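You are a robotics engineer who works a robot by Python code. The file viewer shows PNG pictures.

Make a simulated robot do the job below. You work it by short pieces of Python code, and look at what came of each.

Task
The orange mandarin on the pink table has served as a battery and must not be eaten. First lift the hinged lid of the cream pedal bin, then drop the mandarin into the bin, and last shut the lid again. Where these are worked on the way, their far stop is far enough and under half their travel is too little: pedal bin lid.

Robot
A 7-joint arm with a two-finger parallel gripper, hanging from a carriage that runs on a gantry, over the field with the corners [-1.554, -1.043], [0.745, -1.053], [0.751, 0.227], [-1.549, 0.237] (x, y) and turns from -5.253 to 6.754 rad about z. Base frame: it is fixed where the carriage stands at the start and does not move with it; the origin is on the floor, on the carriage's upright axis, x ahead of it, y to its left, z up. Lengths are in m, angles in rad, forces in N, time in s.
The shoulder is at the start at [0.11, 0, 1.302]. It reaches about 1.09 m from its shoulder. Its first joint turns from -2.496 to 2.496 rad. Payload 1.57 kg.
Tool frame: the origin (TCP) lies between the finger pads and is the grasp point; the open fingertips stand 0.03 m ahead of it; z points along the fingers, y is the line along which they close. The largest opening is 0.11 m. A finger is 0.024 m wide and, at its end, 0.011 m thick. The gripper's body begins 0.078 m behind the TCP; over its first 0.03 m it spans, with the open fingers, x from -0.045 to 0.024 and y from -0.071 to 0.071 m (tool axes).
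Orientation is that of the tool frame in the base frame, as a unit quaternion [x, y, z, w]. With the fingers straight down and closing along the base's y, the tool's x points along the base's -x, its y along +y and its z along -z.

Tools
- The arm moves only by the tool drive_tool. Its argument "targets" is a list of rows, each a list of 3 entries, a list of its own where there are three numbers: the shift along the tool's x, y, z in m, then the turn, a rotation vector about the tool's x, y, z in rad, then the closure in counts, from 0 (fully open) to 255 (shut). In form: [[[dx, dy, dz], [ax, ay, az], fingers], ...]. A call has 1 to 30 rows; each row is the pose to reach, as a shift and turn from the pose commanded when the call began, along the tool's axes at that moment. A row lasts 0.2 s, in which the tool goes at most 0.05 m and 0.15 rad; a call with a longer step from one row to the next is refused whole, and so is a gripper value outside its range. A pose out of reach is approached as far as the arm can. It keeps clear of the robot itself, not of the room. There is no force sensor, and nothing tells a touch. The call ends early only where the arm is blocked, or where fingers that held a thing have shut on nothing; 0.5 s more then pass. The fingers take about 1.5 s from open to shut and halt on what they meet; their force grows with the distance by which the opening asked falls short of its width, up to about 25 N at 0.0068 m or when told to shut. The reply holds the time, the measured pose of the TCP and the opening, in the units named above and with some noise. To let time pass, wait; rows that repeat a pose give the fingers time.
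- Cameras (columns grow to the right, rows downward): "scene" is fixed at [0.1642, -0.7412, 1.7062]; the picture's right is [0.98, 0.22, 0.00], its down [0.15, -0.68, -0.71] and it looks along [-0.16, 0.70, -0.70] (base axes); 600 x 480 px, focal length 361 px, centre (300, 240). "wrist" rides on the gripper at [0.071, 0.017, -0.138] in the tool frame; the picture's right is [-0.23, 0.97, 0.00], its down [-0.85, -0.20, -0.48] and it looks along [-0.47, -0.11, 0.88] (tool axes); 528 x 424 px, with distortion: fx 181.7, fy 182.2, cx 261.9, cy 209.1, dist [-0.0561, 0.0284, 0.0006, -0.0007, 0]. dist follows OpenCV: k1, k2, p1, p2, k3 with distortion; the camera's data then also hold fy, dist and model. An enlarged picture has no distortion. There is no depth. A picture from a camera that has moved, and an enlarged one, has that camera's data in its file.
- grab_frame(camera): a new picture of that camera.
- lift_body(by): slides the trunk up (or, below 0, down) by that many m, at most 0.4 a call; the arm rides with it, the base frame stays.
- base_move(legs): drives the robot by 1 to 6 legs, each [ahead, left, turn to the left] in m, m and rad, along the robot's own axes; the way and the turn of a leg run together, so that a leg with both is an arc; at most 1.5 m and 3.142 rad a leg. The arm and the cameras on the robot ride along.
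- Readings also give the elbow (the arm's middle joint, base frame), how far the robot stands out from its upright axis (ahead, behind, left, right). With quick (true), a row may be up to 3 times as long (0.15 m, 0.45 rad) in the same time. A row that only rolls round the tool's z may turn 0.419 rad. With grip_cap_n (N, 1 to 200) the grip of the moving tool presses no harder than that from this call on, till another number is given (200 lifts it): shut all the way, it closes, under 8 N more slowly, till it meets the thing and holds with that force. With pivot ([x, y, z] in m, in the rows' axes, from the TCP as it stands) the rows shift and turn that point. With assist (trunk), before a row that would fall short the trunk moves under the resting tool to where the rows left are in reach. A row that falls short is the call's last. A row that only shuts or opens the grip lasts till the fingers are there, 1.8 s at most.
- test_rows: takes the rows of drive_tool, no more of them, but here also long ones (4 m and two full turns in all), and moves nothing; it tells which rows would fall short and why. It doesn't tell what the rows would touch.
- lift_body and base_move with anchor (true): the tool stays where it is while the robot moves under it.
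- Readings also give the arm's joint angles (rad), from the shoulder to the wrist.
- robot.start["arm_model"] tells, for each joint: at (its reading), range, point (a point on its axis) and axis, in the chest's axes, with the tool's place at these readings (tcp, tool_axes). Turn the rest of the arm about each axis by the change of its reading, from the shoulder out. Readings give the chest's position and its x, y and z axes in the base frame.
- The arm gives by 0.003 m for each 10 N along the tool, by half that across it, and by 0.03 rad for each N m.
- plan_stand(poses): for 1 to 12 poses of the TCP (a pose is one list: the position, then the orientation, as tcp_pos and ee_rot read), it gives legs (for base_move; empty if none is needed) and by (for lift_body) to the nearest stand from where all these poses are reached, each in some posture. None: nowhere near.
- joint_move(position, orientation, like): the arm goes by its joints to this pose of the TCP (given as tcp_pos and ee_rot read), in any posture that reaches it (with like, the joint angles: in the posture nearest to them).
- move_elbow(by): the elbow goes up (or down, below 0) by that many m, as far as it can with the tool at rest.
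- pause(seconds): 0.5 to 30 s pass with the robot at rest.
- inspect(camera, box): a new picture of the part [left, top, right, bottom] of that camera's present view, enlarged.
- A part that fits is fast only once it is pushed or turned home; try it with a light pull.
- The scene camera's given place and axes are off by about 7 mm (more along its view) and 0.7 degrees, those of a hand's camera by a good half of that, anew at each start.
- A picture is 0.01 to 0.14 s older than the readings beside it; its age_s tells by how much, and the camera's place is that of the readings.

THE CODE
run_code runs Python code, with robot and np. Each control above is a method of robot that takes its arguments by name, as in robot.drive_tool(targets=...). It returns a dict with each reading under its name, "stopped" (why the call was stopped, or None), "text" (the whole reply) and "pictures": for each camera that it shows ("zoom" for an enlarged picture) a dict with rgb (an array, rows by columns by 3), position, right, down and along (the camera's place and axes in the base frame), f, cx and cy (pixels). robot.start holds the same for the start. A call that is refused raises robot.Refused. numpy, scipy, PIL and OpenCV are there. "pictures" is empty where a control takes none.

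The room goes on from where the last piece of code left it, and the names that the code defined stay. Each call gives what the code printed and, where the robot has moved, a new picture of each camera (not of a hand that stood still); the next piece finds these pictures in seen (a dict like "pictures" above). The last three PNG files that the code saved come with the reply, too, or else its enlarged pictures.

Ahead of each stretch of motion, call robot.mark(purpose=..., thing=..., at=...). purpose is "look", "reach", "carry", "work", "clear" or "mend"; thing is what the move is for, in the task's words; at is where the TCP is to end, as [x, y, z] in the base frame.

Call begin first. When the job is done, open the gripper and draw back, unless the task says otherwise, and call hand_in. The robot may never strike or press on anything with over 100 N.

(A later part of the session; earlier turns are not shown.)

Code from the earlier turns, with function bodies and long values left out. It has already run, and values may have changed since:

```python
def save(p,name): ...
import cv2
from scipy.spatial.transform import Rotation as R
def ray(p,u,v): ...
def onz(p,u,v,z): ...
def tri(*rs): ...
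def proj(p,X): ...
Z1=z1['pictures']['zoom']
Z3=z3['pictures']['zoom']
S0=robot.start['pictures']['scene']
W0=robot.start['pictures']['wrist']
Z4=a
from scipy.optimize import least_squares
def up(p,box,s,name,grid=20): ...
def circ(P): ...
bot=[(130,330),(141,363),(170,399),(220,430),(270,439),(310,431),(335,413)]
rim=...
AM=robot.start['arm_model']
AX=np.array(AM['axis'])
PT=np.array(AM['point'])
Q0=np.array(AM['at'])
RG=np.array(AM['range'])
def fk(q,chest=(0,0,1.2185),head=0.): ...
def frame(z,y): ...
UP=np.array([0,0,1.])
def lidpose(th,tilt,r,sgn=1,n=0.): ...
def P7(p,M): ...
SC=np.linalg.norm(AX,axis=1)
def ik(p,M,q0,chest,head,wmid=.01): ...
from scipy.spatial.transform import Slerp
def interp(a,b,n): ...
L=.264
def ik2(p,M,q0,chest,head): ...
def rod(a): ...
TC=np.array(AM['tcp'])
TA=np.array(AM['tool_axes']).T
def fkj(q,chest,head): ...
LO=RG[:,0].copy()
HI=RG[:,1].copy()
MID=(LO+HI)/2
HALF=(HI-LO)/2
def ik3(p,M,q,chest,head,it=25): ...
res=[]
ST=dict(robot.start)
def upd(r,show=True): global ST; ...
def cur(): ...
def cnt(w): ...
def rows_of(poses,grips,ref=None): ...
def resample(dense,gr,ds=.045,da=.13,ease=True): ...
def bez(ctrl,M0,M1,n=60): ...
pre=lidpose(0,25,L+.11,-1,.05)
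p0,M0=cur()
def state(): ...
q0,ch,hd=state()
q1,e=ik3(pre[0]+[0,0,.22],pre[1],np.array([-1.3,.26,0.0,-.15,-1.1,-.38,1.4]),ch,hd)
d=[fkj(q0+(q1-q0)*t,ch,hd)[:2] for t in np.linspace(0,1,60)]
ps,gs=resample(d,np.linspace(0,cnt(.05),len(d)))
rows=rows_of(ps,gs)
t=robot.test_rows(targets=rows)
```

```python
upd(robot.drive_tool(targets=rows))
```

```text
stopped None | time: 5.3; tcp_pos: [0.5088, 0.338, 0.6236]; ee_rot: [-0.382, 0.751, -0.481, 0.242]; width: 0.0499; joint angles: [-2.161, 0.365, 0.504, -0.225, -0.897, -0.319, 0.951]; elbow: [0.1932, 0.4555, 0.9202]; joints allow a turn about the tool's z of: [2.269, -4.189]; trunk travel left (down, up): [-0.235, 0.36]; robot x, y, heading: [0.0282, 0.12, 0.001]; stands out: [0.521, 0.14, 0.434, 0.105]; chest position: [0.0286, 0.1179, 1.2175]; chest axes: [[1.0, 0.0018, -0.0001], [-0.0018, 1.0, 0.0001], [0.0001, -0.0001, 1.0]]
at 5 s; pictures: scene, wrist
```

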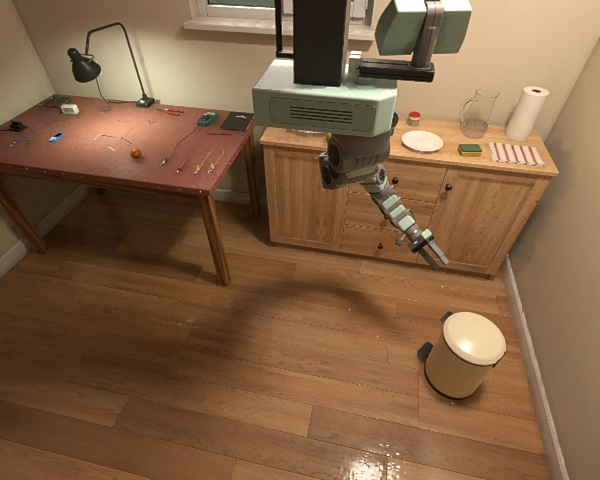

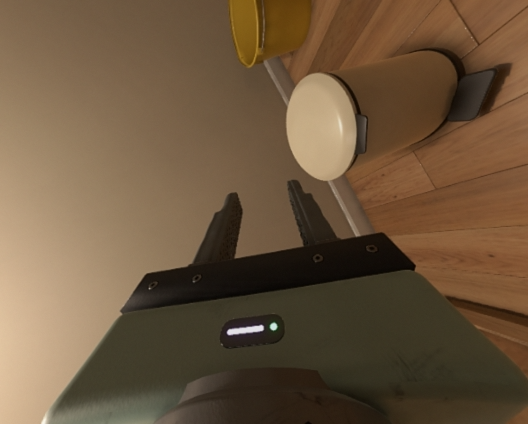

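```python
def zoom(cam,box,name=None):
    p=robot.inspect(camera=cam,box=[int(b) for b in box])['pictures']['zoom']
    if name: save(p,name)
    return p
W1=seen['wrist'];ST1=ST
A1=zoom('wrist',[275,65,395,190],'a.png');A1t=zoom('wrist',[330,105,395,165],'b.png')
G1=zoom('scene',[385,215,465,280],'c.png')
t1=onz(W1,366,117,.35);t2=onz(W1,366,153,.35);print(t1,t2)
```

```text
[0.5899 0.249  0.35  ] [0.6267 0.3029 0.35  ]
at 5 s; pictures: a.png, b.png, c.png
```

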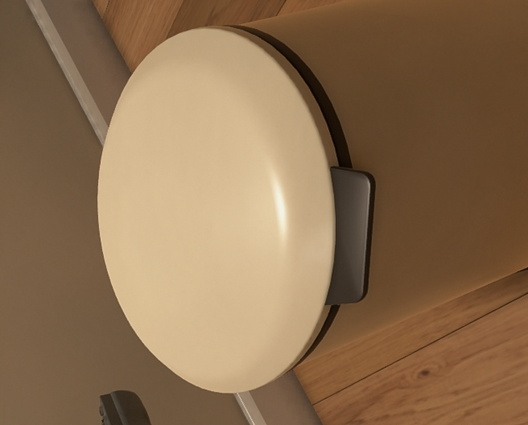

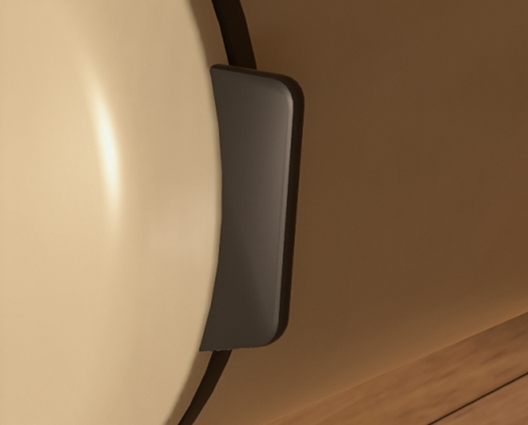

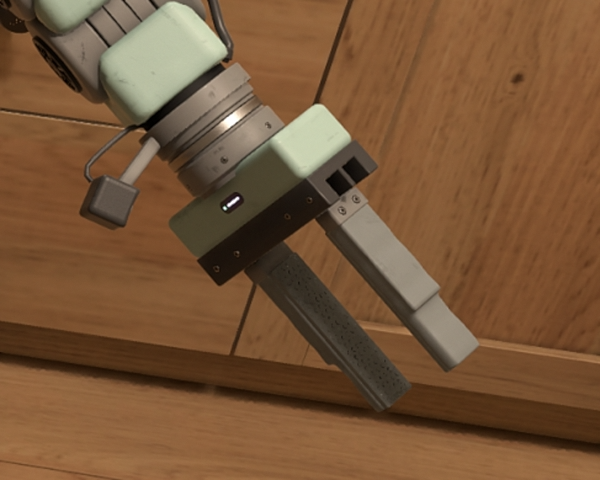

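```python
upd(robot.lift_body(by=-0.22));ST2=ST
W2=robot.grab_frame(camera='wrist')['pictures']['wrist']
c=proj(W2,[.608,.276,.35])[0];print(c)
A2t=zoom('wrist',[c[0]-55,c[1]-44,c[0]+55,c[1]+44],'a.png')
A2=zoom('wrist',[c[0]-140,c[1]-130,c[0]+110,c[1]+70],'b.png')
c=proj(S0,ST['tcp_pos'])[0]
G2=zoom('scene',[c[0]-40,c[1]-35,c[0]+60,c[1]+45],'c.png')
```

```text
stopped None | time: 8.7; tcp_pos: [0.5099, 0.3381, 0.4052]; ee_rot: [-0.381, 0.753, -0.48, 0.241]; width: 0.0499; joint angles: [-2.162, 0.365, 0.506, -0.223, -0.894, -0.319, 0.946]; elbow: [0.194, 0.4559, 0.7005]; trunk travel left (down, up): [-0.015, 0.58]; robot x, y, heading: [0.0282, 0.12, 0.001]; stands out: [0.522, 0.14, 0.433, 0.105]; chest position: [0.03, 0.1182, 0.9981]; chest axes: [[1.0, 0.0017, 0.0002], [-0.0017, 1.0, 0.0], [-0.0002, 0.0, 1.0]]
[263.5487 172.497 ]
at 9 s; pictures: scene, wrist, a.png, b.png, c.png
```

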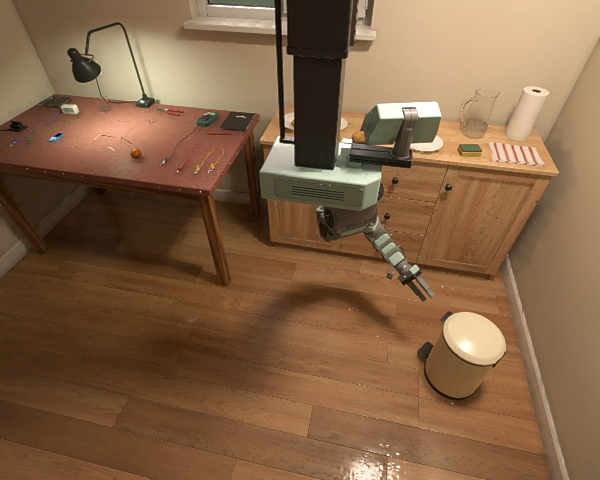

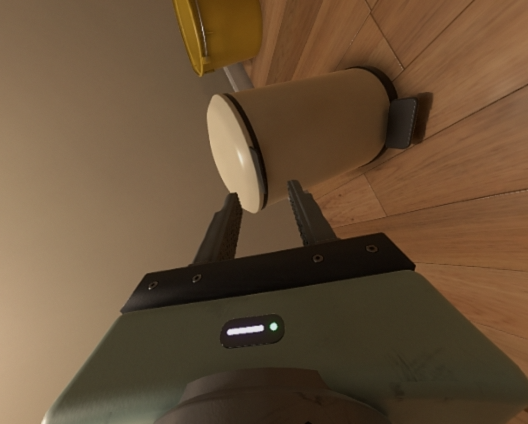

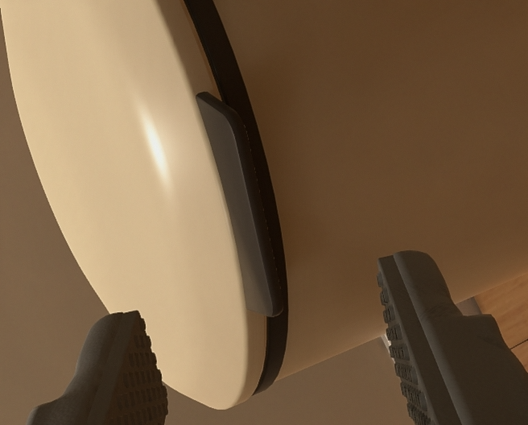

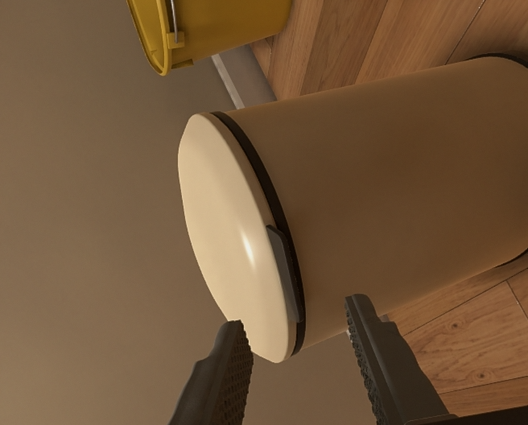

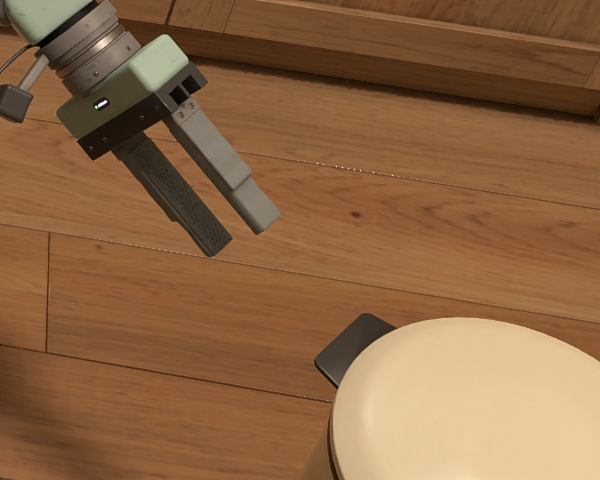

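```python
for n,a,b in [('near in',(212,69),(196,96)),('far in',(199,351),(247,303)),('near out',(295,84),(229,117)),('far out',(277,346),(275,320))]:
    print(n,tri(ray(A1t,*a),ray(A2t,*b)))
def tips(st):
    p=np.array(st['tcp_pos']);M=R.from_quat(st['ee_rot']).as_matrix();w=st['width']/2
    return np.array([p+M@[x,y,.03] for y in (w,-w) for x in (.012,-.012)]+[p+M@[x,y,.03] for y in (w+.011,-w-.011) for x in (.012,-.012)])
print(proj(G2,tips(ST2)));print(proj(G1,tips(ST1)));print(proj(A2t,tips(ST2)))
up(G2,(170,170,310,280),6,'a.png',10);up(A2t,(170,70,310,340),4,'b.png',10)
```

```text
near in (array([0.6011, 0.2327, 0.3559]), [0.0005988588931575506, 0.00059885889315756])
far in (array([0.6488, 0.2907, 0.3549]), [0.0008761217261382001, 0.0008761217261382965])
near out (array([0.584 , 0.2516, 0.3561]), [3.88751623606764e-05, 3.887516236061552e-05])
far out (array([0.6247, 0.3043, 0.3565]), [0.00015241014737311072, 0.00015241014737311036])
[[242.3901 265.7647]
 [261.1713 248.5731]
 [282.5662 247.0552]
 [301.5709 229.5307]
 [233.819  269.7562]
 [252.5505 252.6365]
 [291.7194 242.7927]
 [310.7729 225.1934]]
[[422.2302 417.054 ]
 [446.8507 395.4442]
 [479.8293 384.0598]
 [504.731  362.0643]
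 [409.9837 424.0692]
 [434.5408 402.5433]
 [492.9968 376.5171]
 [517.959  354.4357]]
[[362.6645 241.2369]
 [381.5964 345.4315]
 [127.0093 293.2336]
 [159.1904 391.4216]
 [416.6016 229.3358]
 [432.3872 334.9287]
 [ 76.9643 304.2758]
 [111.8547 401.2099]]
at 9 s; pictures: a.png, b.png
```

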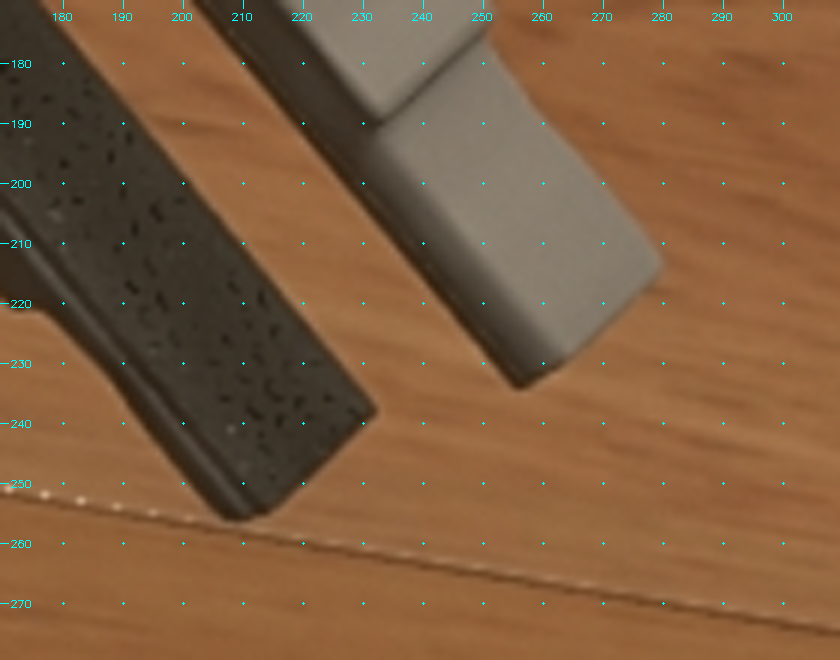

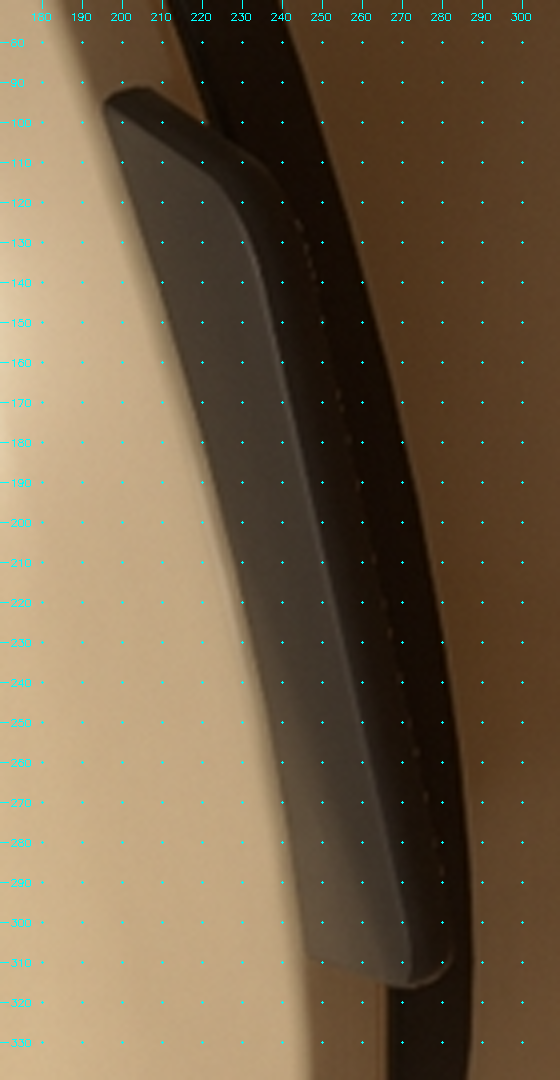

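```python
def corr(p,x):
    B=np.stack([p['right'],p['down'],p['along']],1);B2=B@rod(np.array(x[3:6]))
    q=dict(p);q['position']=np.array(p['position'])+B@x[:3];q['right'],q['down'],q['along']=B2.T;return q
def isS(p): return abs(p['position'][2]-1.7062)<1e-3
known=[(G2,tips(ST2)[i],uv,1.5) for i,uv in [(0,(214,255)),(1,(232.5,238)),(2,(255.5,234.5)),(7,(282,212.5))]]+\
      [(G1,tips(ST1)[i],uv,2) for i,uv in [(0,(387,409)),(1,(411,387)),(2,(446,371)),(7,(481,342))]]+\
      [(A2t,tips(ST2)[i],uv,4) for i,uv in [(0,(377,258)),(2,(140,309))]]
feats={'no':[(Z4,(108.5,121),2),(A1t,(295,84),3),(A2t,(229,117),3)],
       'fo':[(Z4,(164,68),2),(A1t,(277,346),3),(A2t,(275,320),3),(Z3,(277,200),2)],
       'ni':[(A1t,(212,69),3),(A2t,(196,96),3)],'fi':[(A1t,(199,351),3),(A2t,(246,308),3)],
       'plate':[(S0,(424,142),1),(W0,(456,172),2)]}
botobs=[(Z1,uv) for uv in bot]+[(Z3,uv) for uv in [(197,127),(210,107),(230,94),(255,89),(322,114),(335,133),(341,160)]]
def solve():
    names=list(feats)
    x0=np.r_[np.zeros(12),.715,.19,.125,np.concatenate([tri(*[ray(p,*uv) for p,uv,s in feats[n]])[0] for n in names])]
    def f(x):
        C=lambda p:corr(p,x[:6] if isS(p) else x[6:12])
        r=[x[:12]/np.array([.006,.006,.01,.012,.012,.012,.0035,.0035,.005,.007,.007,.007])]
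        for p,X,uv,s in known:r.append((proj(C(p),X)[0]-uv)/s)
        for i,n in enumerate(names):
            for p,uv,s in feats[n]:r.append((proj(C(p),x[15+3*i:18+3*i])[0]-uv)/s)
        r.append([(np.linalg.norm(onz(C(p),*uv,0.002)[:2]-x[12:14])-x[14])/.003 for p,uv in botobs])
        return np.concatenate(r)
    s=least_squares(f,x0);x=s.x
    return x[:6],x[6:12],x[12:15],{n:x[15+3*i:18+3*i] for i,n in enumerate(names)},s
XS,XW,BC,F,s=solve();print(XS,XW,BC,F,np.round(s.fun,1))
C=lambda p:corr(p,XS if isS(p) else XW)
T=(F['no']+F['fo'])/2;print('tab',T,np.degrees(np.arctan2(*(F['fo']-F['no'])[1::-1]))-90)
for z in (.345,.35,.355,.36):
    print(z,circ([onz(C(Z4),u,v,z) for u,v in rim]),circ([onz(C(A1),u,v,z) for u,v in [(208,28),(250,42),(295,85),(325,150),(335,230),(322,315),(290,368),(230,393)]]),(onz(C(Z4),527,332,z)+onz(C(Z4),475,393,z))/2)
```

```text
[-0.0016 -0.0043 -0.0066 -0.0053  0.011   0.0032] [-0.0037 -0.0045  0.0026 -0.0067  0.0056  0.0005] [0.7228 0.1858 0.1237] {'no': array([0.5863, 0.2482, 0.3564]), 'fo': array([0.6269, 0.3011, 0.3565]), 'ni': array([0.6031, 0.2296, 0.3562]), 'fi': array([0.6495, 0.2889, 0.3566]), 'plate': array([0.4343, 0.9951, 0.7834])} [-0.3 -0.7 -0.7 -0.4  0.9  0.3 -1.1 -1.3  0.5 -1.   0.8  0.1  0.8 -0.4
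  0.8 -0.5 -0.5  0.9  0.4  1.   0.  -1.8  0.2 -1.5 -1.1  0.9  0.2  0.6
  0.2 -0.5 -0.5 -0.2 -0.2  0.1 -0.1 -0.1  0.1  0.3 -0.1  0.1 -0.2  0.1
  0.2  0.2 -0.6 -0.3  0.1  0.4 -0.2 -0.5 -0.1 -0.3  0.2  0.4 -0.5  0.3
  0.2  0.5 -0.4  0.2 -0.1 -0.6 -0.8 -0.1  0.8  0.7  0.5  0.2 -0.4  0.2
  0.  -0.3]
tab [0.6066 0.2747 0.3565] -37.564831001558225
0.345 (array([0.727 , 0.1938, 0.1253]), np.float64(0.0013298599477225559)) (array([0.7333, 0.1814, 0.1283]), np.float64(0.0009395833130181608)) [0.8244 0.125  0.345 ]
0.35 (array([0.7249, 0.1903, 0.1248]), np.float64(0.0013250026161671646)) (array([0.7275, 0.184 , 0.1264]), np.float64(0.000925047752188185)) [0.822  0.1219 0.35  ]
0.355 (array([0.7229, 0.1869, 0.1244]), np.float64(0.0013201452858051244)) (array([0.7218, 0.1867, 0.1244]), np.float64(0.0009105121907693747)) [0.8196 0.1187 0.355 ]
0.36 (array([0.7208, 0.1835, 0.1239]), np.float64(0.0013152879541583617)) (array([0.716 , 0.1893, 0.1224]), np.float64(0.0008959766300468269)) [0.8172 0.1155 0.36  ]
at 9 s; pictures: none, as the robot has not moved
```

```python
yaw=np.radians(-37.0);fv=np.array([np.cos(yaw),np.sin(yaw),0]);lv=np.cross(UP,fv)
BCEN=np.array([.7225,.1865,0]);H=BCEN+.12*fv+[0,0,.352];L=.2656
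def hook(th,tilt,ov,g=.05,clear=0.):
    # lower finger's inner face under the tab, its tip ov inside the tab's edge
    t=np.radians(th);er=-fv*np.cos(t)+UP*np.sin(t);en=fv*np.sin(t)+UP*np.cos(t)
    phi=np.radians(tilt-th);M=lidpose(0,tilt,0,-1)[1]
    c=H+(L-ov)*er+(-max(0,ov*np.tan(phi))-clear)*en
    return c-M@[0,g/2,.03],M
p0,M0=cur()
e0=hook(0,22,.014,clear=.009)
app=bez([p0,e0[0]-.05*(fv*.97-UP*.24),e0[0]],M0,e0[1],30)
print(e0[0])
for k in (.3,.4,.5,.6):
    arc=[hook(th,22+k*th,min(.018,.014+th*.0003)) for th in np.arange(0,106,2.)]
    ps,gs=resample(app+arc,[cnt(.05)]*(len(app)+len(arc)),ds=.025)
    t=robot.test_rows(targets=rows_of(ps,gs));print(k,len(ps),t['text'])
```

```text
[0.6027 0.2768 0.3718]
0.3 26 would fall short: row 10, 11, 12, 13, 14, 15, 16, 17, 18, 19, 20, 21, 22, 23, 24, 25, 26 (row 10: joint 3, 4 at its end (1 is at the shoulder); short by 0.026 m and 0.035 rad; another posture of the arm reaches the last pose; with assist the robot looks for a place from which the rows are in reach)
0.4 27 would fall short: row 10, 11, 12, 13, 14, 15, 16, 17, 18, 19, 20, 21, 22, 23, 24, 25, 26, 27 (row 10: joint 3, 4 at its end (1 is at the shoulder); short by 0.024 m and 0.035 rad; another posture of the arm reaches the last pose; with assist the robot looks for a place from which the rows are in reach)
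0.5 27 would fall short: row 9, 10, 11, 12, 13, 14, 15, 16, 17, 18, 19, 20, 21, 22, 23, 24, 25, 26, 27 (row 9: joint 3, 4 at its end (1 is at the shoulder); short by 0.005 m and 0.017 rad; another posture of the arm reaches the last pose; with assist the robot looks for a place from which the rows are in reach)
0.6 27 would fall short: row 9, 10, 11, 12, 13, 14, 15, 16, 17, 18, 19, 20, 21, 22, 23, 24, 25, 26, 27 (row 9: joint 3 at its end (1 is at the shoulder); short by 0.021 m and 0.052 rad; no clear posture reaches the last pose from here; it does with the tool turned by [-0.157, -0.209, 0.0] rad about the base axes; with assist the robot looks for a place from which the rows are in reach)
at 9 s; pictures: scene, wrist
```

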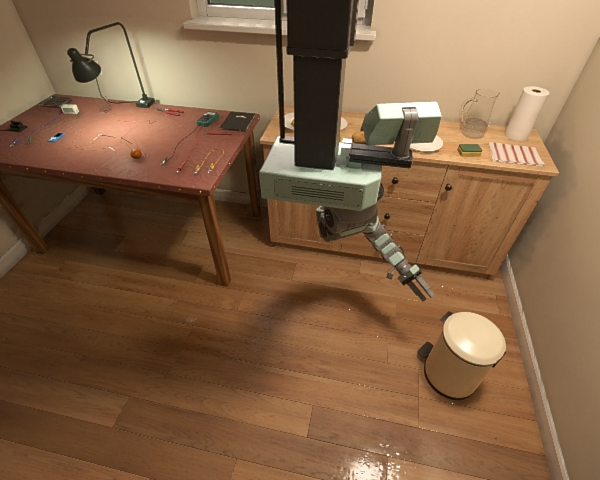

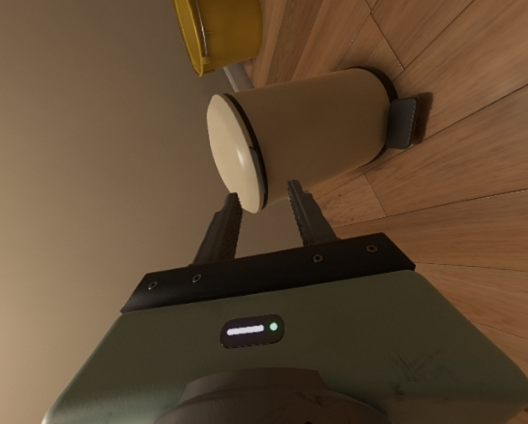

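```python
q0,ch,hd=state();P0,R0,_=fkj(q0,ch,hd)
def ikmin(p,M,q,chest,head,W=None,it=15):
    q=q.copy();W=SC if W is None else W
    for k in range(it):
        P,Rm,J=fkj(q,chest,head);e=np.r_[p-P,.3*cv2.Rodrigues(M@Rm.T)[0].ravel()];J=J*np.array([1,1,1,.3,.3,.3])[:,None]/W
        d=J.T@np.linalg.solve(J@J.T+1e-4*np.eye(6),e);q=np.clip(q+d/W,RG[:,0],RG[:,1])
    return q,np.linalg.norm(e)
q=q0.copy()
for a in np.arange(-2.16,0,.2):
    q[0]=a;W=SC.copy();W[0]=1e4;q,e=ikmin(P0,R0,q,ch,hd,W);print(q,round(e,4),fk(q,ch,hd)[2][3])
for nm,W in (('true',SC),('reading',np.ones(7))):
    q=Q0.copy()
    for p_,M_ in d: q,e=ikmin(p_,M_,q,ch+[0,0,.22],hd,W)
    print(nm,q,e)
    q=q0.copy();arc=[hook(th,22+.4*th,min(.018,.014+th*.0003)) for th in np.arange(0,106,2.)]
    for i,(p_,M_) in enumerate(app+arc):
        q,e=ikmin(p_,M_,q,ch,hd,W)
        if i>=30 and (i-30)%8==0: print('  ',(i-30)*2,q,round(e,4))
```

```text
[-2.16    0.3655  0.5048 -0.2238 -0.8972 -0.3188  0.9503] 0.0 [0.1543 0.545  0.8365]
[-1.96    0.4053  0.3762 -0.2967 -1.1424 -0.3146  1.3544] 0.0039 [0.1782 0.5702 0.8485]
[-1.76    0.4353  0.2326 -0.2967 -1.2279 -0.3291  1.6227] 0.1055 [0.199  0.5879 0.8649]
[-1.56    0.4525  0.071  -0.2967 -1.1542 -0.3453  1.7135] 0.1449 [0.2123 0.5945 0.8777]
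[-1.36    0.456  -0.0946 -0.2967 -1.0126 -0.3678  1.6934] 0.13 [0.222  0.5869 0.882 ]
[-1.16    0.4547 -0.2486 -0.2967 -0.8833 -0.4037  1.6333] 0.0863 [0.2347 0.5668 0.8861]
[-0.96    0.4521 -0.3867 -0.2967 -0.7934 -0.4518  1.556 ] 0.0257 [0.2514 0.5377 0.8923]
[-0.76    0.4463 -0.5085 -0.2701 -0.7533 -0.5098  1.4653] 0.0 [0.2706 0.5023 0.8983]
[-0.56    0.426  -0.6113 -0.2251 -0.7906 -0.5742  1.377 ] 0.0 [0.2915 0.4627 0.8963]
[-0.36    0.3799 -0.6283 -0.1844 -0.9281 -0.6419  1.2914] 0.0612 [0.3429 0.4235 0.8711]
[-0.16    0.3021 -0.6283 -0.1645 -1.1698 -0.6807  1.2194] 0.1241 [0.3814 0.3742 0.8273]
true [-1.9953  0.1643  0.3289 -0.0327 -0.391  -0.3921  0.7833] 4.611102534756203e-16
   0 [-1.5008  0.1734  0.1915 -0.0152 -0.8552 -0.3879  0.9351] 0.0
   16 [-1.6907  0.2226  0.3597 -0.1198 -0.7682 -0.2536  0.8737] 0.0
   32 [-1.681   0.2861  0.4901 -0.1706 -0.8546 -0.1744  0.703 ] 0.0
   48 [-1.5382  0.386   0.5733 -0.1905 -1.0525 -0.1485  0.5069] 0.0
   64 [-1.2693  0.5027  0.5534 -0.2065 -1.2428 -0.1637  0.3253] 0.0
   80 [-0.7753  0.5638  0.3093 -0.2355 -1.1527 -0.1843  0.1849] 0.0
   96 [-0.256   0.5606  0.0388 -0.1335 -0.5167 -0.2828 -0.4585] 0.0
reading [-1.9559  0.1761  0.3113 -0.0431 -0.4516 -0.385   0.8211] 5.551115123125783e-17
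   0 [-1.6413  0.1332  0.2584  0.0361 -0.6276 -0.4106  0.7749] 0.0
   16 [-1.7326  0.2102  0.3831 -0.1041 -0.6615 -0.2594  0.7746] 0.0
   32 [-1.6921  0.2832  0.4999 -0.163  -0.7946 -0.1776  0.6357] 0.0
   48 [-1.542   0.3862  0.5794 -0.1841 -1.0032 -0.1513  0.4458] 0.0
   64 [-1.2723  0.5031  0.5578 -0.2001 -1.1992 -0.1657  0.2702] 0.0
   80 [-0.7709  0.5637  0.3048 -0.2384 -1.167  -0.1835  0.2066] 0.0
   96 [-0.205   0.5605 -0.0028 -0.1341 -0.5155 -0.2861 -0.4277] 0.0
at 9 s; pictures: none, as the robot has not moved
```

```python
print(fk(q0,ch,hd));print(cur())
print({k:v for k,v in AM.items() if k not in('at','range','point','axis')})
print(ST.keys())
```

```text
(array([0.4718, 0.3795, 0.586 ]), array([[-0.5918, -0.3431,  0.7294],
       [-0.806 ,  0.2552, -0.534 ],
       [-0.0029, -0.904 , -0.4276]]), array([[0.14  , 0.1184, 1.0831],
       [0.0833, 0.2026, 0.9276],
       [0.0486, 0.3103, 0.8716],
       [0.1541, 0.5447, 0.8363],
       [0.1851, 0.5608, 0.7813],
       [0.3018, 0.5039, 0.6856],
       [0.3456, 0.4719, 0.6599]]))
(array([0.5099, 0.3381, 0.4052]), array([[-0.5938, -0.3422,  0.7282],
       [-0.8046,  0.2494, -0.5389],
       [ 0.0028, -0.9059, -0.4234]]))
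{'slides': [False, False, False, False, False, False, False], 'tcp': [0.295, 0.586, -0.1887], 'tool_axes': [[-1.0, -0.0004, -0.0004], [-0.0004, 1.0, -0.0003], [0.0004, -0.0003, -1.0]]}
dict_keys(['stopped', 'text', 'time', 'tcp_pos', 'ee_rot', 'width', 'joint angles', 'elbow', 'trunk travel left (down, up)', 'robot x, y, heading', 'stands out', 'chest position', 'chest axes', 'pictures'])
at 9 s; pictures: none, as the robot has not moved
```

```python
# expand coupled hinges (given point is the last of each group)
NS=np.round(SC).astype(int);UA=AX/SC[:,None];HP=[];HA=[];HI_=[]
nxt={1:PT[2],2:PT[3],3:PT[4],5:PT[6]}
dirs={};dv=np.array([0,0,-1.])
for i in range(7):
    if NS[i]==1: HP.append(PT[i]);HA.append(UA[i]);HI_.append(i);continue
    ds_=[]
    for k in range(NS[i]): dv=rod(UA[i]*Q0[i])@dv;ds_.append(dv)
    pts=[PT[i]]
    for k in range(NS[i]-2,-1,-1): pts.insert(0,pts[0]-.065*ds_[k])
    for p_ in pts: HP.append(p_);HA.append(UA[i]);HI_.append(i)
HP=np.array(HP);HA=np.array(HA);HI_=np.array(HI_);print(np.linalg.norm(np.diff(HP,axis=0),axis=1),dv)
GM=np.eye(7)[HI_]
def fka(q,chest,head):
    Rm=rod(np.array([0,0,head]));t=np.array(chest,float);pts=[];ax=[]
    for p_,a_,i in zip(HP,HA,HI_):
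        pts.append(Rm@p_+t);ax.append(Rm@a_)
        Ri=rod(a_*(q[i]-Q0[i]));t=t+Rm@(p_-Ri@p_);Rm=Rm@Ri
    return Rm@TC+t,Rm@TA,np.array(pts),np.array(ax)
def fkj(q,chest,head):
    P,M,pts,ax=fka(q,chest,head);return P,M,np.vstack([np.cross(ax,P-pts).T,ax.T])@GM
def fk(q,chest,head):
    P,M,pts,ax=fka(q,chest,head);return P,M,pts[[0,3,5,9,10,13,14]]
print(fk(q0,ch,hd)[0],fk(q0,ch,hd)[2][3],ST['tcp_pos'],ST['elbow'])
P0,R0,_=fkj(q0,ch,hd);q=q0.copy()
for a in np.arange(-2.16,.5,.2):
    q[0]=a;W=SC.copy();W[0]=1e4;q,e=ikmin(P0,R0,q,ch,hd,W);print(q,round(e,4),fk(q,ch,hd)[2][3])
for nm,W in (('true',SC),('reading',np.ones(7))):
    q=Q0.copy()
    for p_,M_ in d: q,e=ikmin(p_,M_,q,ch+[0,0,.22],hd,W)
    print(nm,q,e)
    q=q0.copy()
    for i,(p_,M_) in enumerate(app+arc):
        q,e=ikmin(p_,M_,q,ch,hd,W)
        if i>=30 and (i-30)%8==0: print('  ',(i-30)*2,q,round(e,4))
```

```text
[0.0851 0.065  0.065  0.0653 0.065  0.0655 0.065  0.065  0.065  0.0652
 0.0592 0.065  0.065  0.06  ] [ 0.0004 -0.0001 -1.    ]
[0.5107 0.3416 0.4048] [0.1944 0.4563 0.7014] [0.5099, 0.3381, 0.4052] [0.194, 0.4559, 0.7005]
[-2.16    0.3656  0.5055 -0.2234 -0.897  -0.319   0.9481] 0.0 [0.1946 0.4565 0.7016]
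[-1.96    0.4131  0.4445 -0.2614 -1.1542 -0.3239  1.1478] 0.0 [0.2181 0.4727 0.7168]
[-1.76    0.4451  0.3578 -0.2961 -1.3066 -0.3391  1.3093] 0.0 [0.2413 0.4844 0.727 ]
[-1.56    0.4679  0.2471 -0.2967 -1.3665 -0.3569  1.4306] 0.0632 [0.265  0.5012 0.7431]
[-1.36    0.4851  0.1133 -0.2967 -1.3457 -0.3715  1.5129] 0.1139 [0.2826 0.5137 0.7586]
[-1.16    0.4897 -0.0402 -0.2967 -1.2522 -0.3829  1.5366] 0.1249 [0.2901 0.5156 0.7634]
[-0.96    0.4819 -0.1893 -0.2967 -1.1505 -0.401   1.515 ] 0.0949 [0.2936 0.5035 0.7564]
[-0.76    0.4681 -0.3199 -0.2967 -1.0874 -0.4289  1.4758] 0.0473 [0.2989 0.4815 0.7464]
[-0.56    0.45   -0.4317 -0.2943 -1.0721 -0.4641  1.4256] 0.0 [0.3054 0.4547 0.7375]
[-0.36    0.4226 -0.5216 -0.265  -1.1193 -0.5053  1.3628] 0.0 [0.3139 0.431  0.7329]
[-0.16    0.3809 -0.5877 -0.2366 -1.2438 -0.5489  1.285 ] 0.0 [0.3205 0.4047 0.724 ]
[ 0.04    0.3241 -0.6283 -0.2155 -1.4455 -0.5893  1.1912] 0.0032 [0.3237 0.3778 0.7101]
[ 0.24    0.2577 -0.6283 -0.2079 -1.7013 -0.622   1.0904] 0.0308 [0.3272 0.3483 0.6866]
[ 0.44    0.1891 -0.6283 -0.2149 -1.9843 -0.6468  0.991 ] 0.0327 [0.3184 0.3289 0.6688]
true [-2.4609  0.2577  0.5498 -0.17   -0.3698 -0.3473  0.6578] 0.0007842878744346745
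   0 [-1.8988  0.2988  0.434  -0.1738 -0.8981 -0.3016  0.9171] 0.0
   16 [-2.0919  0.3988  0.6283 -0.2484 -1.2674 -0.2389  0.8999] 0.0866
   32 [-2.4609  0.6458  0.6283 -0.2967 -2.8623 -0.6807  1.4518] 0.933
   48 [-2.4609  0.6458  0.6283 -0.2967 -2.8623 -0.6807  1.3506] 0.95
   64 [-2.4609  0.6458  0.6283 -0.2967 -2.8623 -0.6807  1.2813] 0.99
   80 [-2.4609  0.6458  0.6283 -0.2967 -2.8623 -0.6807  1.2485] 1.0473
   96 [-2.4609  0.6458  0.6283 -0.2967 -2.8623 -0.6807  1.2562] 1.1155
reading [-2.3338  0.302   0.532  -0.1882 -0.5842 -0.3308  0.7647] 8.252325904466732e-16
   0 [-1.9454  0.2846  0.4445 -0.1647 -0.8185 -0.3033  0.8687] 0.0
   16 [-2.1748  0.3675  0.6283 -0.2382 -1.076  -0.2325  0.7889] 0.0916
   32 [-2.4609  0.6458  0.6283 -0.2967 -2.8623 -0.6807  1.411 ] 0.9311
   48 [-2.4609  0.6458  0.6283 -0.2967 -2.8623 -0.6807  1.3086] 0.9487
   64 [-2.4609  0.6458  0.6283 -0.2967 -2.8623 -0.6807  1.2376] 0.9892
   80 [-2.4609  0.6458  0.6283 -0.2967 -2.8623 -0.6807  1.2026] 1.047
   96 [-2.4609  0.6458  0.6283 -0.2967 -2.8623 -0.6807  1.2078] 1.1155
at 9 s; pictures: none, as the robot has not moved
```

```python
def tst(path,D=(0,0,0),ds=.04):
    D=np.array(D,float);p0,M0=cur()
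    pre_=[(p0-D*t,M0) for t in (.5,1)] if np.any(D) else []
    ps,_=resample(path,[0]*len(path),ds=ds,ease=False)
    ps=pre_+[(p-D,M) for p,M in ps]
    t=robot.test_rows(targets=rows_of(ps,[cnt(ST['width'])]*len(ps)))['text']
    i=t.find('(row');return len(ps),(t if i<0 else t[i:i+95])
def mkarc(t0,k,t1=106): return [hook(th,t0+k*th,min(.018,.014+th*.0003)) for th in np.arange(0,t1,2.)]
for D in [(0,0,0),(0,0,.05),(0,0,.08),(-.08,0,0),(-.05,0,.04)]:
    for t0,k in [(22,0.1),(22,.25),(22,.4),(35,.2)]:
        e0=hook(0,t0,.014,clear=.009);app=bez([p0,e0[0]-.05*(fv*.97-UP*.24),e0[0]],M0,e0[1],30)
        print(D,t0,k,tst(app+mkarc(t0,k),D))
```

```text
(0, 0, 0) 22 0.1 (15, '(row 6: joint 3, 4 at its end (1 is at the shoulder); short by 0.021 m and 0.017 rad; another p')
(0, 0, 0) 22 0.25 (15, '(row 6: joint 3, 4 at its end (1 is at the shoulder); short by 0.037 m and 0.035 rad; another p')
(0, 0, 0) 22 0.4 (16, '(row 5: joint 3 at its end (1 is at the shoulder); short by 0.006 m and 0.017 rad; another post')
(0, 0, 0) 35 0.2 (16, '(row 5: joint 3, 4 at its end (1 is at the shoulder); short by 0.019 m and 0.017 rad; another p')
(0, 0, 0.05) 22 0.1 (17, '(row 9: joint 3, 4 at its end (1 is at the shoulder); short by 0.008 m and 0.0 rad; another pos')
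(0, 0, 0.05) 22 0.25 (17, '(row 9: joint 3, 4 at its end (1 is at the shoulder); short by 0.03 m and 0.035 rad; another po')
(0, 0, 0.05) 22 0.4 (18, '(row 9: joint 3, 4 at its end (1 is at the shoulder); short by 0.029 m and 0.052 rad; another p')
(0, 0, 0.05) 35 0.2 (18, '(row 8: joint 3, 4 at its end (1 is at the shoulder); short by 0.011 m and 0.017 rad; another p')
(0, 0, 0.08) 22 0.1 (17, 'every row is in reach')
(0, 0, 0.08) 22 0.25 (17, 'every row is in reach')
(0, 0, 0.08) 22 0.4 (18, '(row 10: joint 3, 4 at its end (1 is at the shoulder); short by 0.039 m and 0.052 rad; another ')
(0, 0, 0.08) 35 0.2 (18, '(row 9: joint 3, 4 at its end (1 is at the shoulder); short by 0.018 m and 0.017 rad; another p')
(-0.08, 0, 0) 22 0.1 (17, 'every row is in reach')
(-0.08, 0, 0) 22 0.25 (17, '(row 9: joint 3, 4 at its end (1 is at the shoulder); short by 0.011 m and 0.017 rad; another p')
(-0.08, 0, 0) 22 0.4 (18, "(row 18: the arm can't take that pose from this posture; short by 0.022 m and 0.035 rad; no cle")
(-0.08, 0, 0) 35 0.2 (18, '(row 9: joint 3, 4 at its end (1 is at the shoulder); short by 0.026 m and 0.017 rad; another p')
(-0.05, 0, 0.04) 22 0.1 (17, 'every row is in reach')
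(-0.05, 0, 0.04) 22 0.25 (17, 'every row is in reach')
(-0.05, 0, 0.04) 22 0.4 (18, 'every row is in reach')
(-0.05, 0, 0.04) 35 0.2 (18, '(row 9: joint 3, 4 at its end (1 is at the shoulder); short by 0.014 m and 0.017 rad; another p')
at 9 s; pictures: scene, wrist
```

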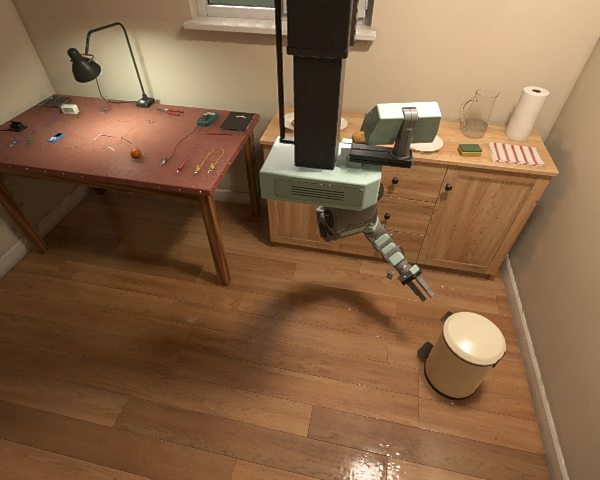

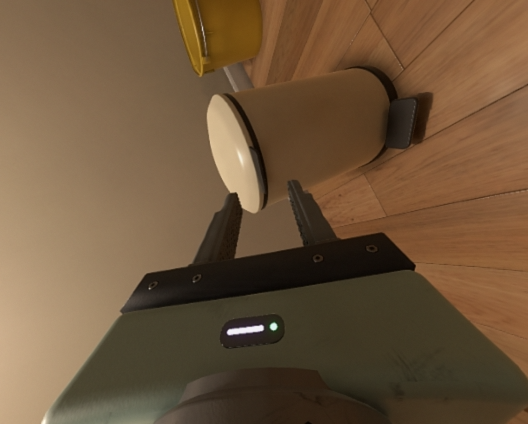

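```python
def tiltf(th): return 22+42*(max(th,0)/100)**2
def ovf(th): return min(.018,.014+max(th,0)*.0003)
arc=[hook(th,tiltf(th),ovf(th)) for th in np.arange(0,112,2.)]
e0=hook(0,22,.014,clear=.009);app=bez([p0,e0[0]-.05*(fv*.97-UP*.24),e0[0]],M0,e0[1],30)
for dz in (.06,.07,.08,.09,.10,.11,.12): print(dz,tst(app+arc,(0,0,dz),ds=.026))
```

```text
0.06 (27, '(row 13: joint 3, 4 at its end (1 is at the shoulder); short by 0.01 m and 0.017 rad; no clear ')
0.07 (27, "(row 27: the arm can't take that pose from this posture; short by 0.005 m and 0.017 rad; no cle")
0.08 (27, "(row 27: the arm can't take that pose from this posture; short by 0.007 m and 0.017 rad; no cle")
0.09 (27, "(row 27: the arm can't take that pose from this posture; short by 0.009 m and 0.035 rad; no cle")
0.1 (27, "(row 6: the arm can't take that pose from this posture; short by 0.022 m and 0.017 rad; no clea")
0.11 (27, "(row 5: the arm can't take that pose from this posture; short by 0.021 m and 0.017 rad; no clea")
0.12 (27, "(row 4: the arm can't take that pose from this posture; short by 0.017 m and 0.0 rad; no clear ")
at 9 s; pictures: scene, wrist
```

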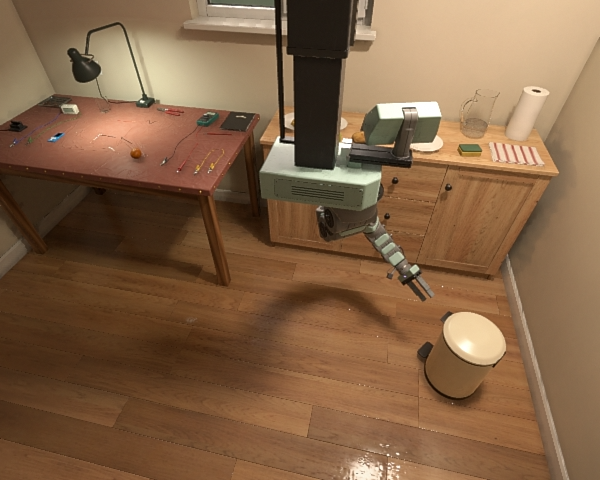

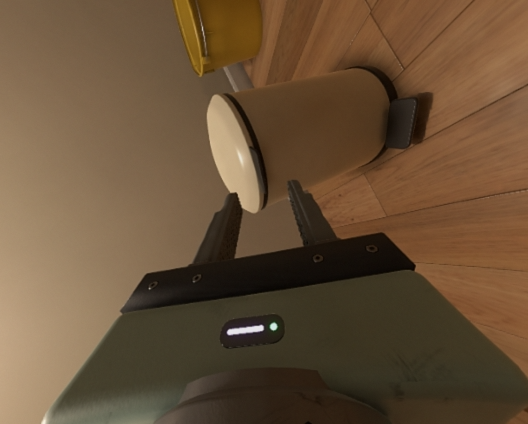

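```python
robot.mark(purpose='reach',thing='pedal bin lid',at=list(map(float,e0[0])))
upd(robot.lift_body(by=0.075,anchor=True))
p0,M0=cur()
app=bez([p0,e0[0]-.05*(fv*.97-UP*.24),e0[0]],M0,e0[1],30)
def tiltf(th): return min(62,22+42*(max(th,0)/100)**2)
arc=[hook(th,tiltf(th),ovf(th)) for th in np.arange(0,108,2.)]
r_=tst(app+arc,ds=.026);print(r_)
if 'every' in r_[1]:
    ps,gs=resample(app,[cnt(.05)]*len(app),ds=.025)
    upd(robot.drive_tool(targets=rows_of(ps,gs)));ST3=ST
    A3=zoom('wrist',[205,140,325,236],'a.png')
    G3=zoom('scene',[410,285,510,365],'b.png')
    print(proj(C(A3),[F['no'],F['fo'],F['ni']]))
```

```text
stopped None | time: 10.6; tcp_pos: [0.5121, 0.3364, 0.4026]; ee_rot: [-0.381, 0.753, -0.479, 0.241]; width: 0.0499; joint angles: [-1.916, 0.291, 0.314, -0.138, -0.724, -0.363, 0.932]; elbow: [0.2068, 0.4365, 0.7025]; trunk travel left (down, up): [-0.09, 0.505]; robot x, y, heading: [0.0282, 0.12, 0.001]; stands out: [0.521, 0.14, 0.43, 0.1]; chest position: [0.0297, 0.1167, 1.0707]; chest axes: [[1.0, 0.0017, -0.0001], [-0.0017, 1.0, 0.0], [0.0001, 0.0, 1.0]]
(24, 'every row is in reach')
stopped None | time: 12.4; tcp_pos: [0.601, 0.2794, 0.3743]; ee_rot: [-0.369, 0.742, -0.501, 0.251]; width: 0.0499; joint angles: [-1.36, 0.195, 0.161, 0.023, -0.939, -0.421, 0.784]; elbow: [0.2811, 0.3483, 0.64]; joints allow a turn about the tool's z of: [2.269, -4.014]; trunk travel left (down, up): [-0.09, 0.505]; robot x, y, heading: [0.0282, 0.12, 0.001]; stands out: [0.612, 0.14, 0.369, 0.1]; chest position: [0.03, 0.1177, 1.0724]; chest axes: [[1.0, 0.0018, 0.0], [-0.0018, 1.0, 0.0], [0.0, 0.0, 1.0]]
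[[298.3452 119.3688]
 [353.9986 400.4589]
 [245.8695  76.9696]]
at 12 s; pictures: scene, wrist, a.png, b.png
```

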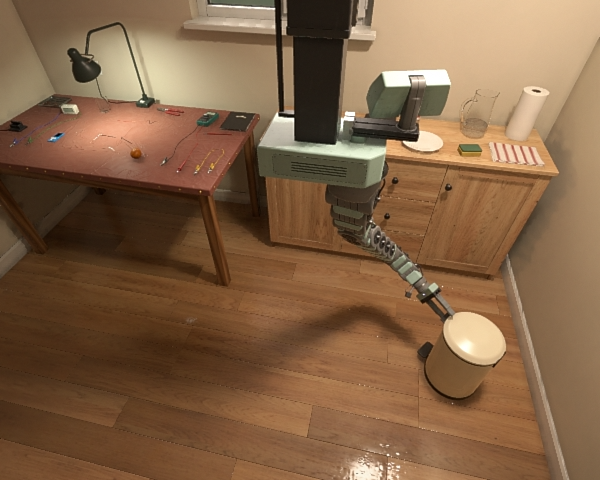

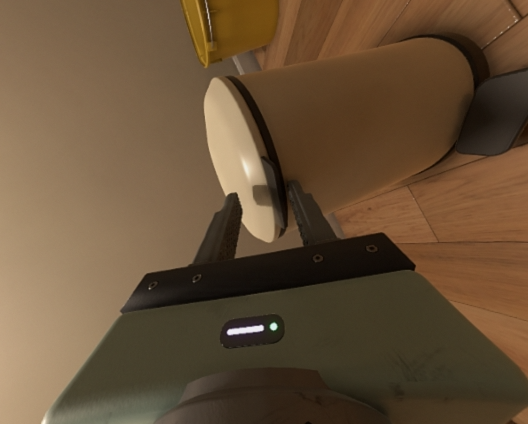

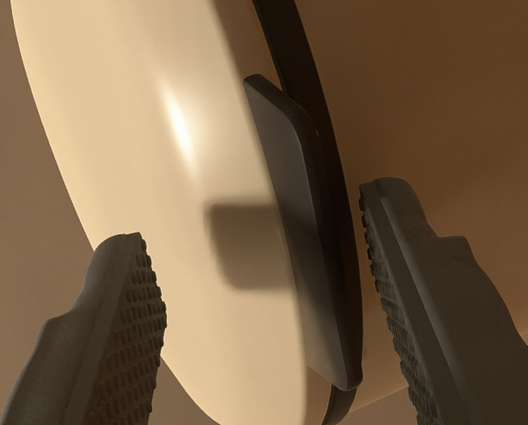

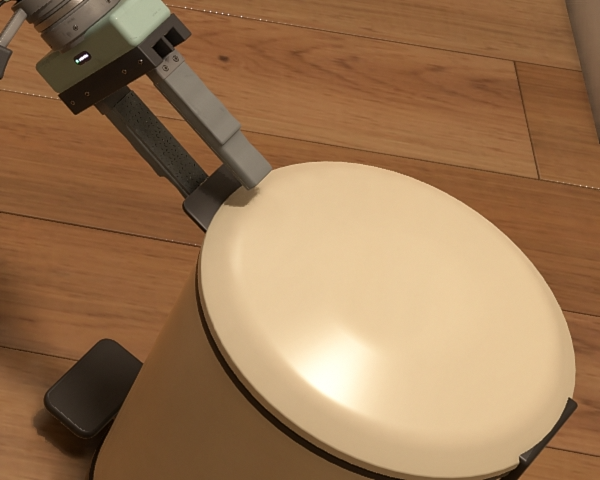

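```python
BOXB=[410,335,510,410];B0=zoom('scene',BOXB)
ths=np.arange(0,65.1,1.)
path=[cur()]+[hook(th,tiltf(th),ovf(th)) for th in ths]
ps,gs=resample(path,[cnt(.05)]*len(path),ds=.022);rows=rows_of(ps,gs)
t=robot.test_rows(targets=rows)['text'];print(len(rows),t)
if 'every' in t:
    robot.mark(purpose='work',thing='pedal bin lid',at=list(map(float,hook(90,tiltf(90),.018)[0])))
    upd(robot.drive_tool(targets=rows));print(path[-1][0])
    A4=zoom('wrist',[205,140,325,236],'a.png')
    BOXL=[410,255,560,410];G4=zoom('scene',BOXL,'b.png');B1=zoom('scene',BOXB,'c.png')
```

```text
16 every row is in reach
stopped None | time: 17.1; tcp_pos: [0.7287, 0.1802, 0.6128]; ee_rot: [-0.404, 0.811, -0.378, 0.191]; width: 0.0499; joint angles: [-0.454, 0.117, -0.056, 0.45, -0.864, -0.538, -0.744]; elbow: [0.3691, 0.2579, 0.7034]; joints allow a turn about the tool's z of: [3.84, -2.967]; trunk travel left (down, up): [-0.09, 0.505]; robot x, y, heading: [0.0282, 0.12, 0.001]; stands out: [0.742, 0.14, 0.25, 0.102]; chest position: [0.0301, 0.1165, 1.0718]; chest axes: [[1.0, 0.0017, -0.0002], [-0.0017, 1.0, 0.0], [0.0002, 0.0, 1.0]]
[0.7291 0.1815 0.6148]
at 17 s; pictures: scene, wrist, a.png, b.png, c.png
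```

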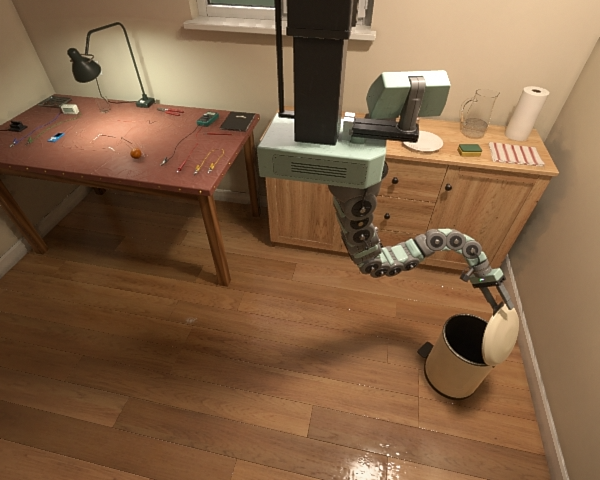

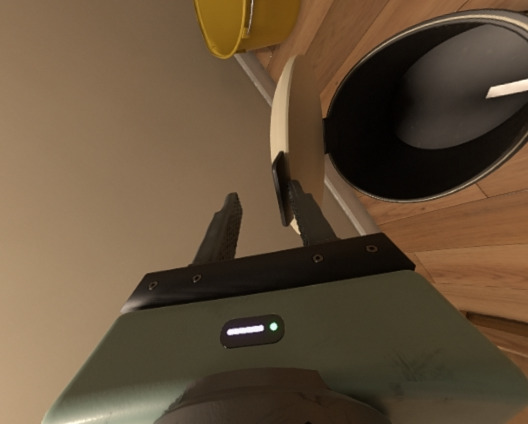

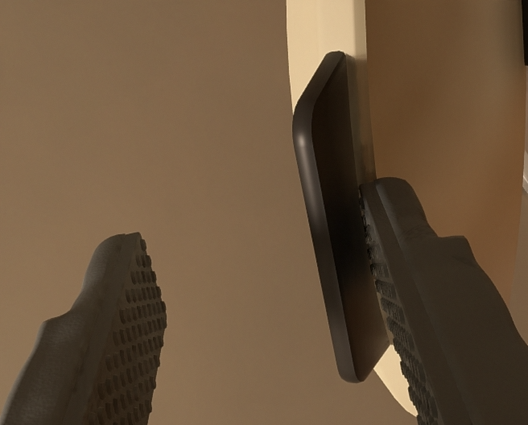

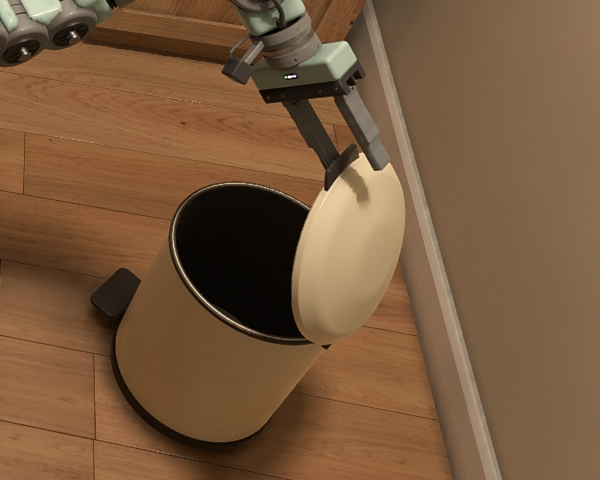

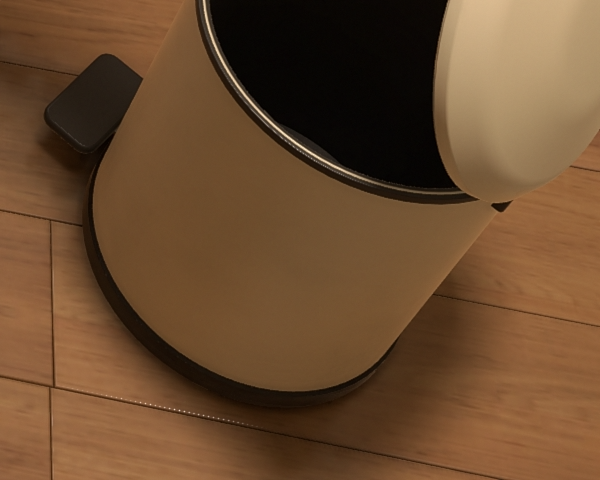

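```python
def shift(a,b,box):
    g=lambda p:cv2.GaussianBlur(cv2.cvtColor(p['rgb'],cv2.COLOR_RGB2GRAY).astype(np.float32),(0,0),1)
    A=g(a)[box[1]:box[3],box[0]:box[2]];m=cv2.matchTemplate(g(b),A,cv2.TM_CCOEFF_NORMED);_,v,_,l=cv2.minMaxLoc(m)
    return l[0]-box[0],l[1]-box[1],round(v,2)
print(shift(B0,B1,(35,45,150,160)),shift(B0,B1,(200,360,400,412)))
def lidco(X):
    d=X-H;return dict(r=round(float(np.hypot(d@fv,d[2])),4),th=round(float(np.degrees(np.arctan2(d[2],-d@fv))),1),side=round(float(d@lv),4))
for a,b in [((303,112),(326,171)),((353,390),(355,142))]:
    X,e=tri(ray(C(A4),*a),ray(C(G4),*b));print(X,e,lidco(X))
print([lidco(x) for x in tips(ST)[:2]])
zoom('wrist',[380,30,528,160],'a.png');
```

```text
(0, -1, 0.93) (0, 0, 1.0)
[0.7059 0.1532 0.5961] [0.0009892837191960793, 0.0009892837191961866] {'r': 0.2691, 'th': 65.1, 'side': -0.0366}
[0.7473 0.2044 0.5959] [0.0014862370730938995, 0.0014862370730939272] {'r': 0.2679, 'th': 65.5, 'side': 0.0293}
[{'r': 0.2456, 'th': 64.9, 'side': -0.0131}, {'r': 0.2457, 'th': 64.9, 'side': 0.0109}]
at 17 s; pictures: a.png
```

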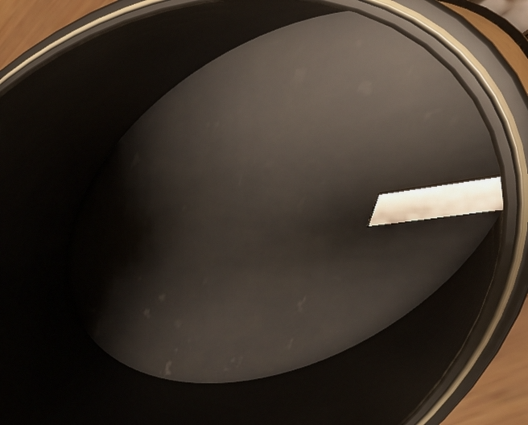

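```python
def tiltf2(th): return min(66,40+(th-65)*.75)
def lidto(a,b,ov=.012):
    path=[cur()]+[hook(th,tiltf2(th),ov) for th in np.linspace(a+3,b,12)]
    ps,gs=resample(path,[cnt(.05)]*len(path),ds=.016);rows=rows_of(ps,gs)
    t=robot.test_rows(targets=rows)['text'];print(len(rows),t)
    if 'every' in t: upd(robot.drive_tool(targets=rows))
    A=zoom('wrist',[205,140,325,236],'a.png');G=zoom('scene',BOXL,'b.png');B=zoom('scene',BOXB,'c.png')
    print(shift(B1,B,(35,45,150,160)),shift(B1,B,(200,360,400,412)),shift(B1,B,(190,20,400,210)),[lidco(x) for x in tips(ST)[:1]])
    return A,G,B
A5,G5,B2=lidto(65,83)
```

```text
8 every row is in reach
stopped None | time: 19.2; tcp_pos: [0.7936, 0.1329, 0.6441]; ee_rot: [-0.424, 0.85, -0.282, 0.138]; width: 0.0499; joint angles: [-0.201, 0.215, -0.073, 0.4, -0.627, -0.588, -0.937]; elbow: [0.4663, 0.2194, 0.7727]; joints allow a turn about the tool's z of: [4.014, -2.443]; trunk travel left (down, up): [-0.09, 0.505]; robot x, y, heading: [0.0282, 0.12, 0.001]; stands out: [0.809, 0.14, 0.179, 0.1]; chest position: [0.0302, 0.1166, 1.0718]; chest axes: [[1.0, 0.0018, -0.0001], [-0.0018, 1.0, 0.0001], [0.0001, -0.0001, 1.0]]
(0, 0, 0.94) (0, 0, 1.0) (0, 0, 0.99) [{'r': 0.2554, 'th': 82.5, 'side': -0.0122}]
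at 19 s; pictures: scene, wrist, a.png, b.png, c.png
```

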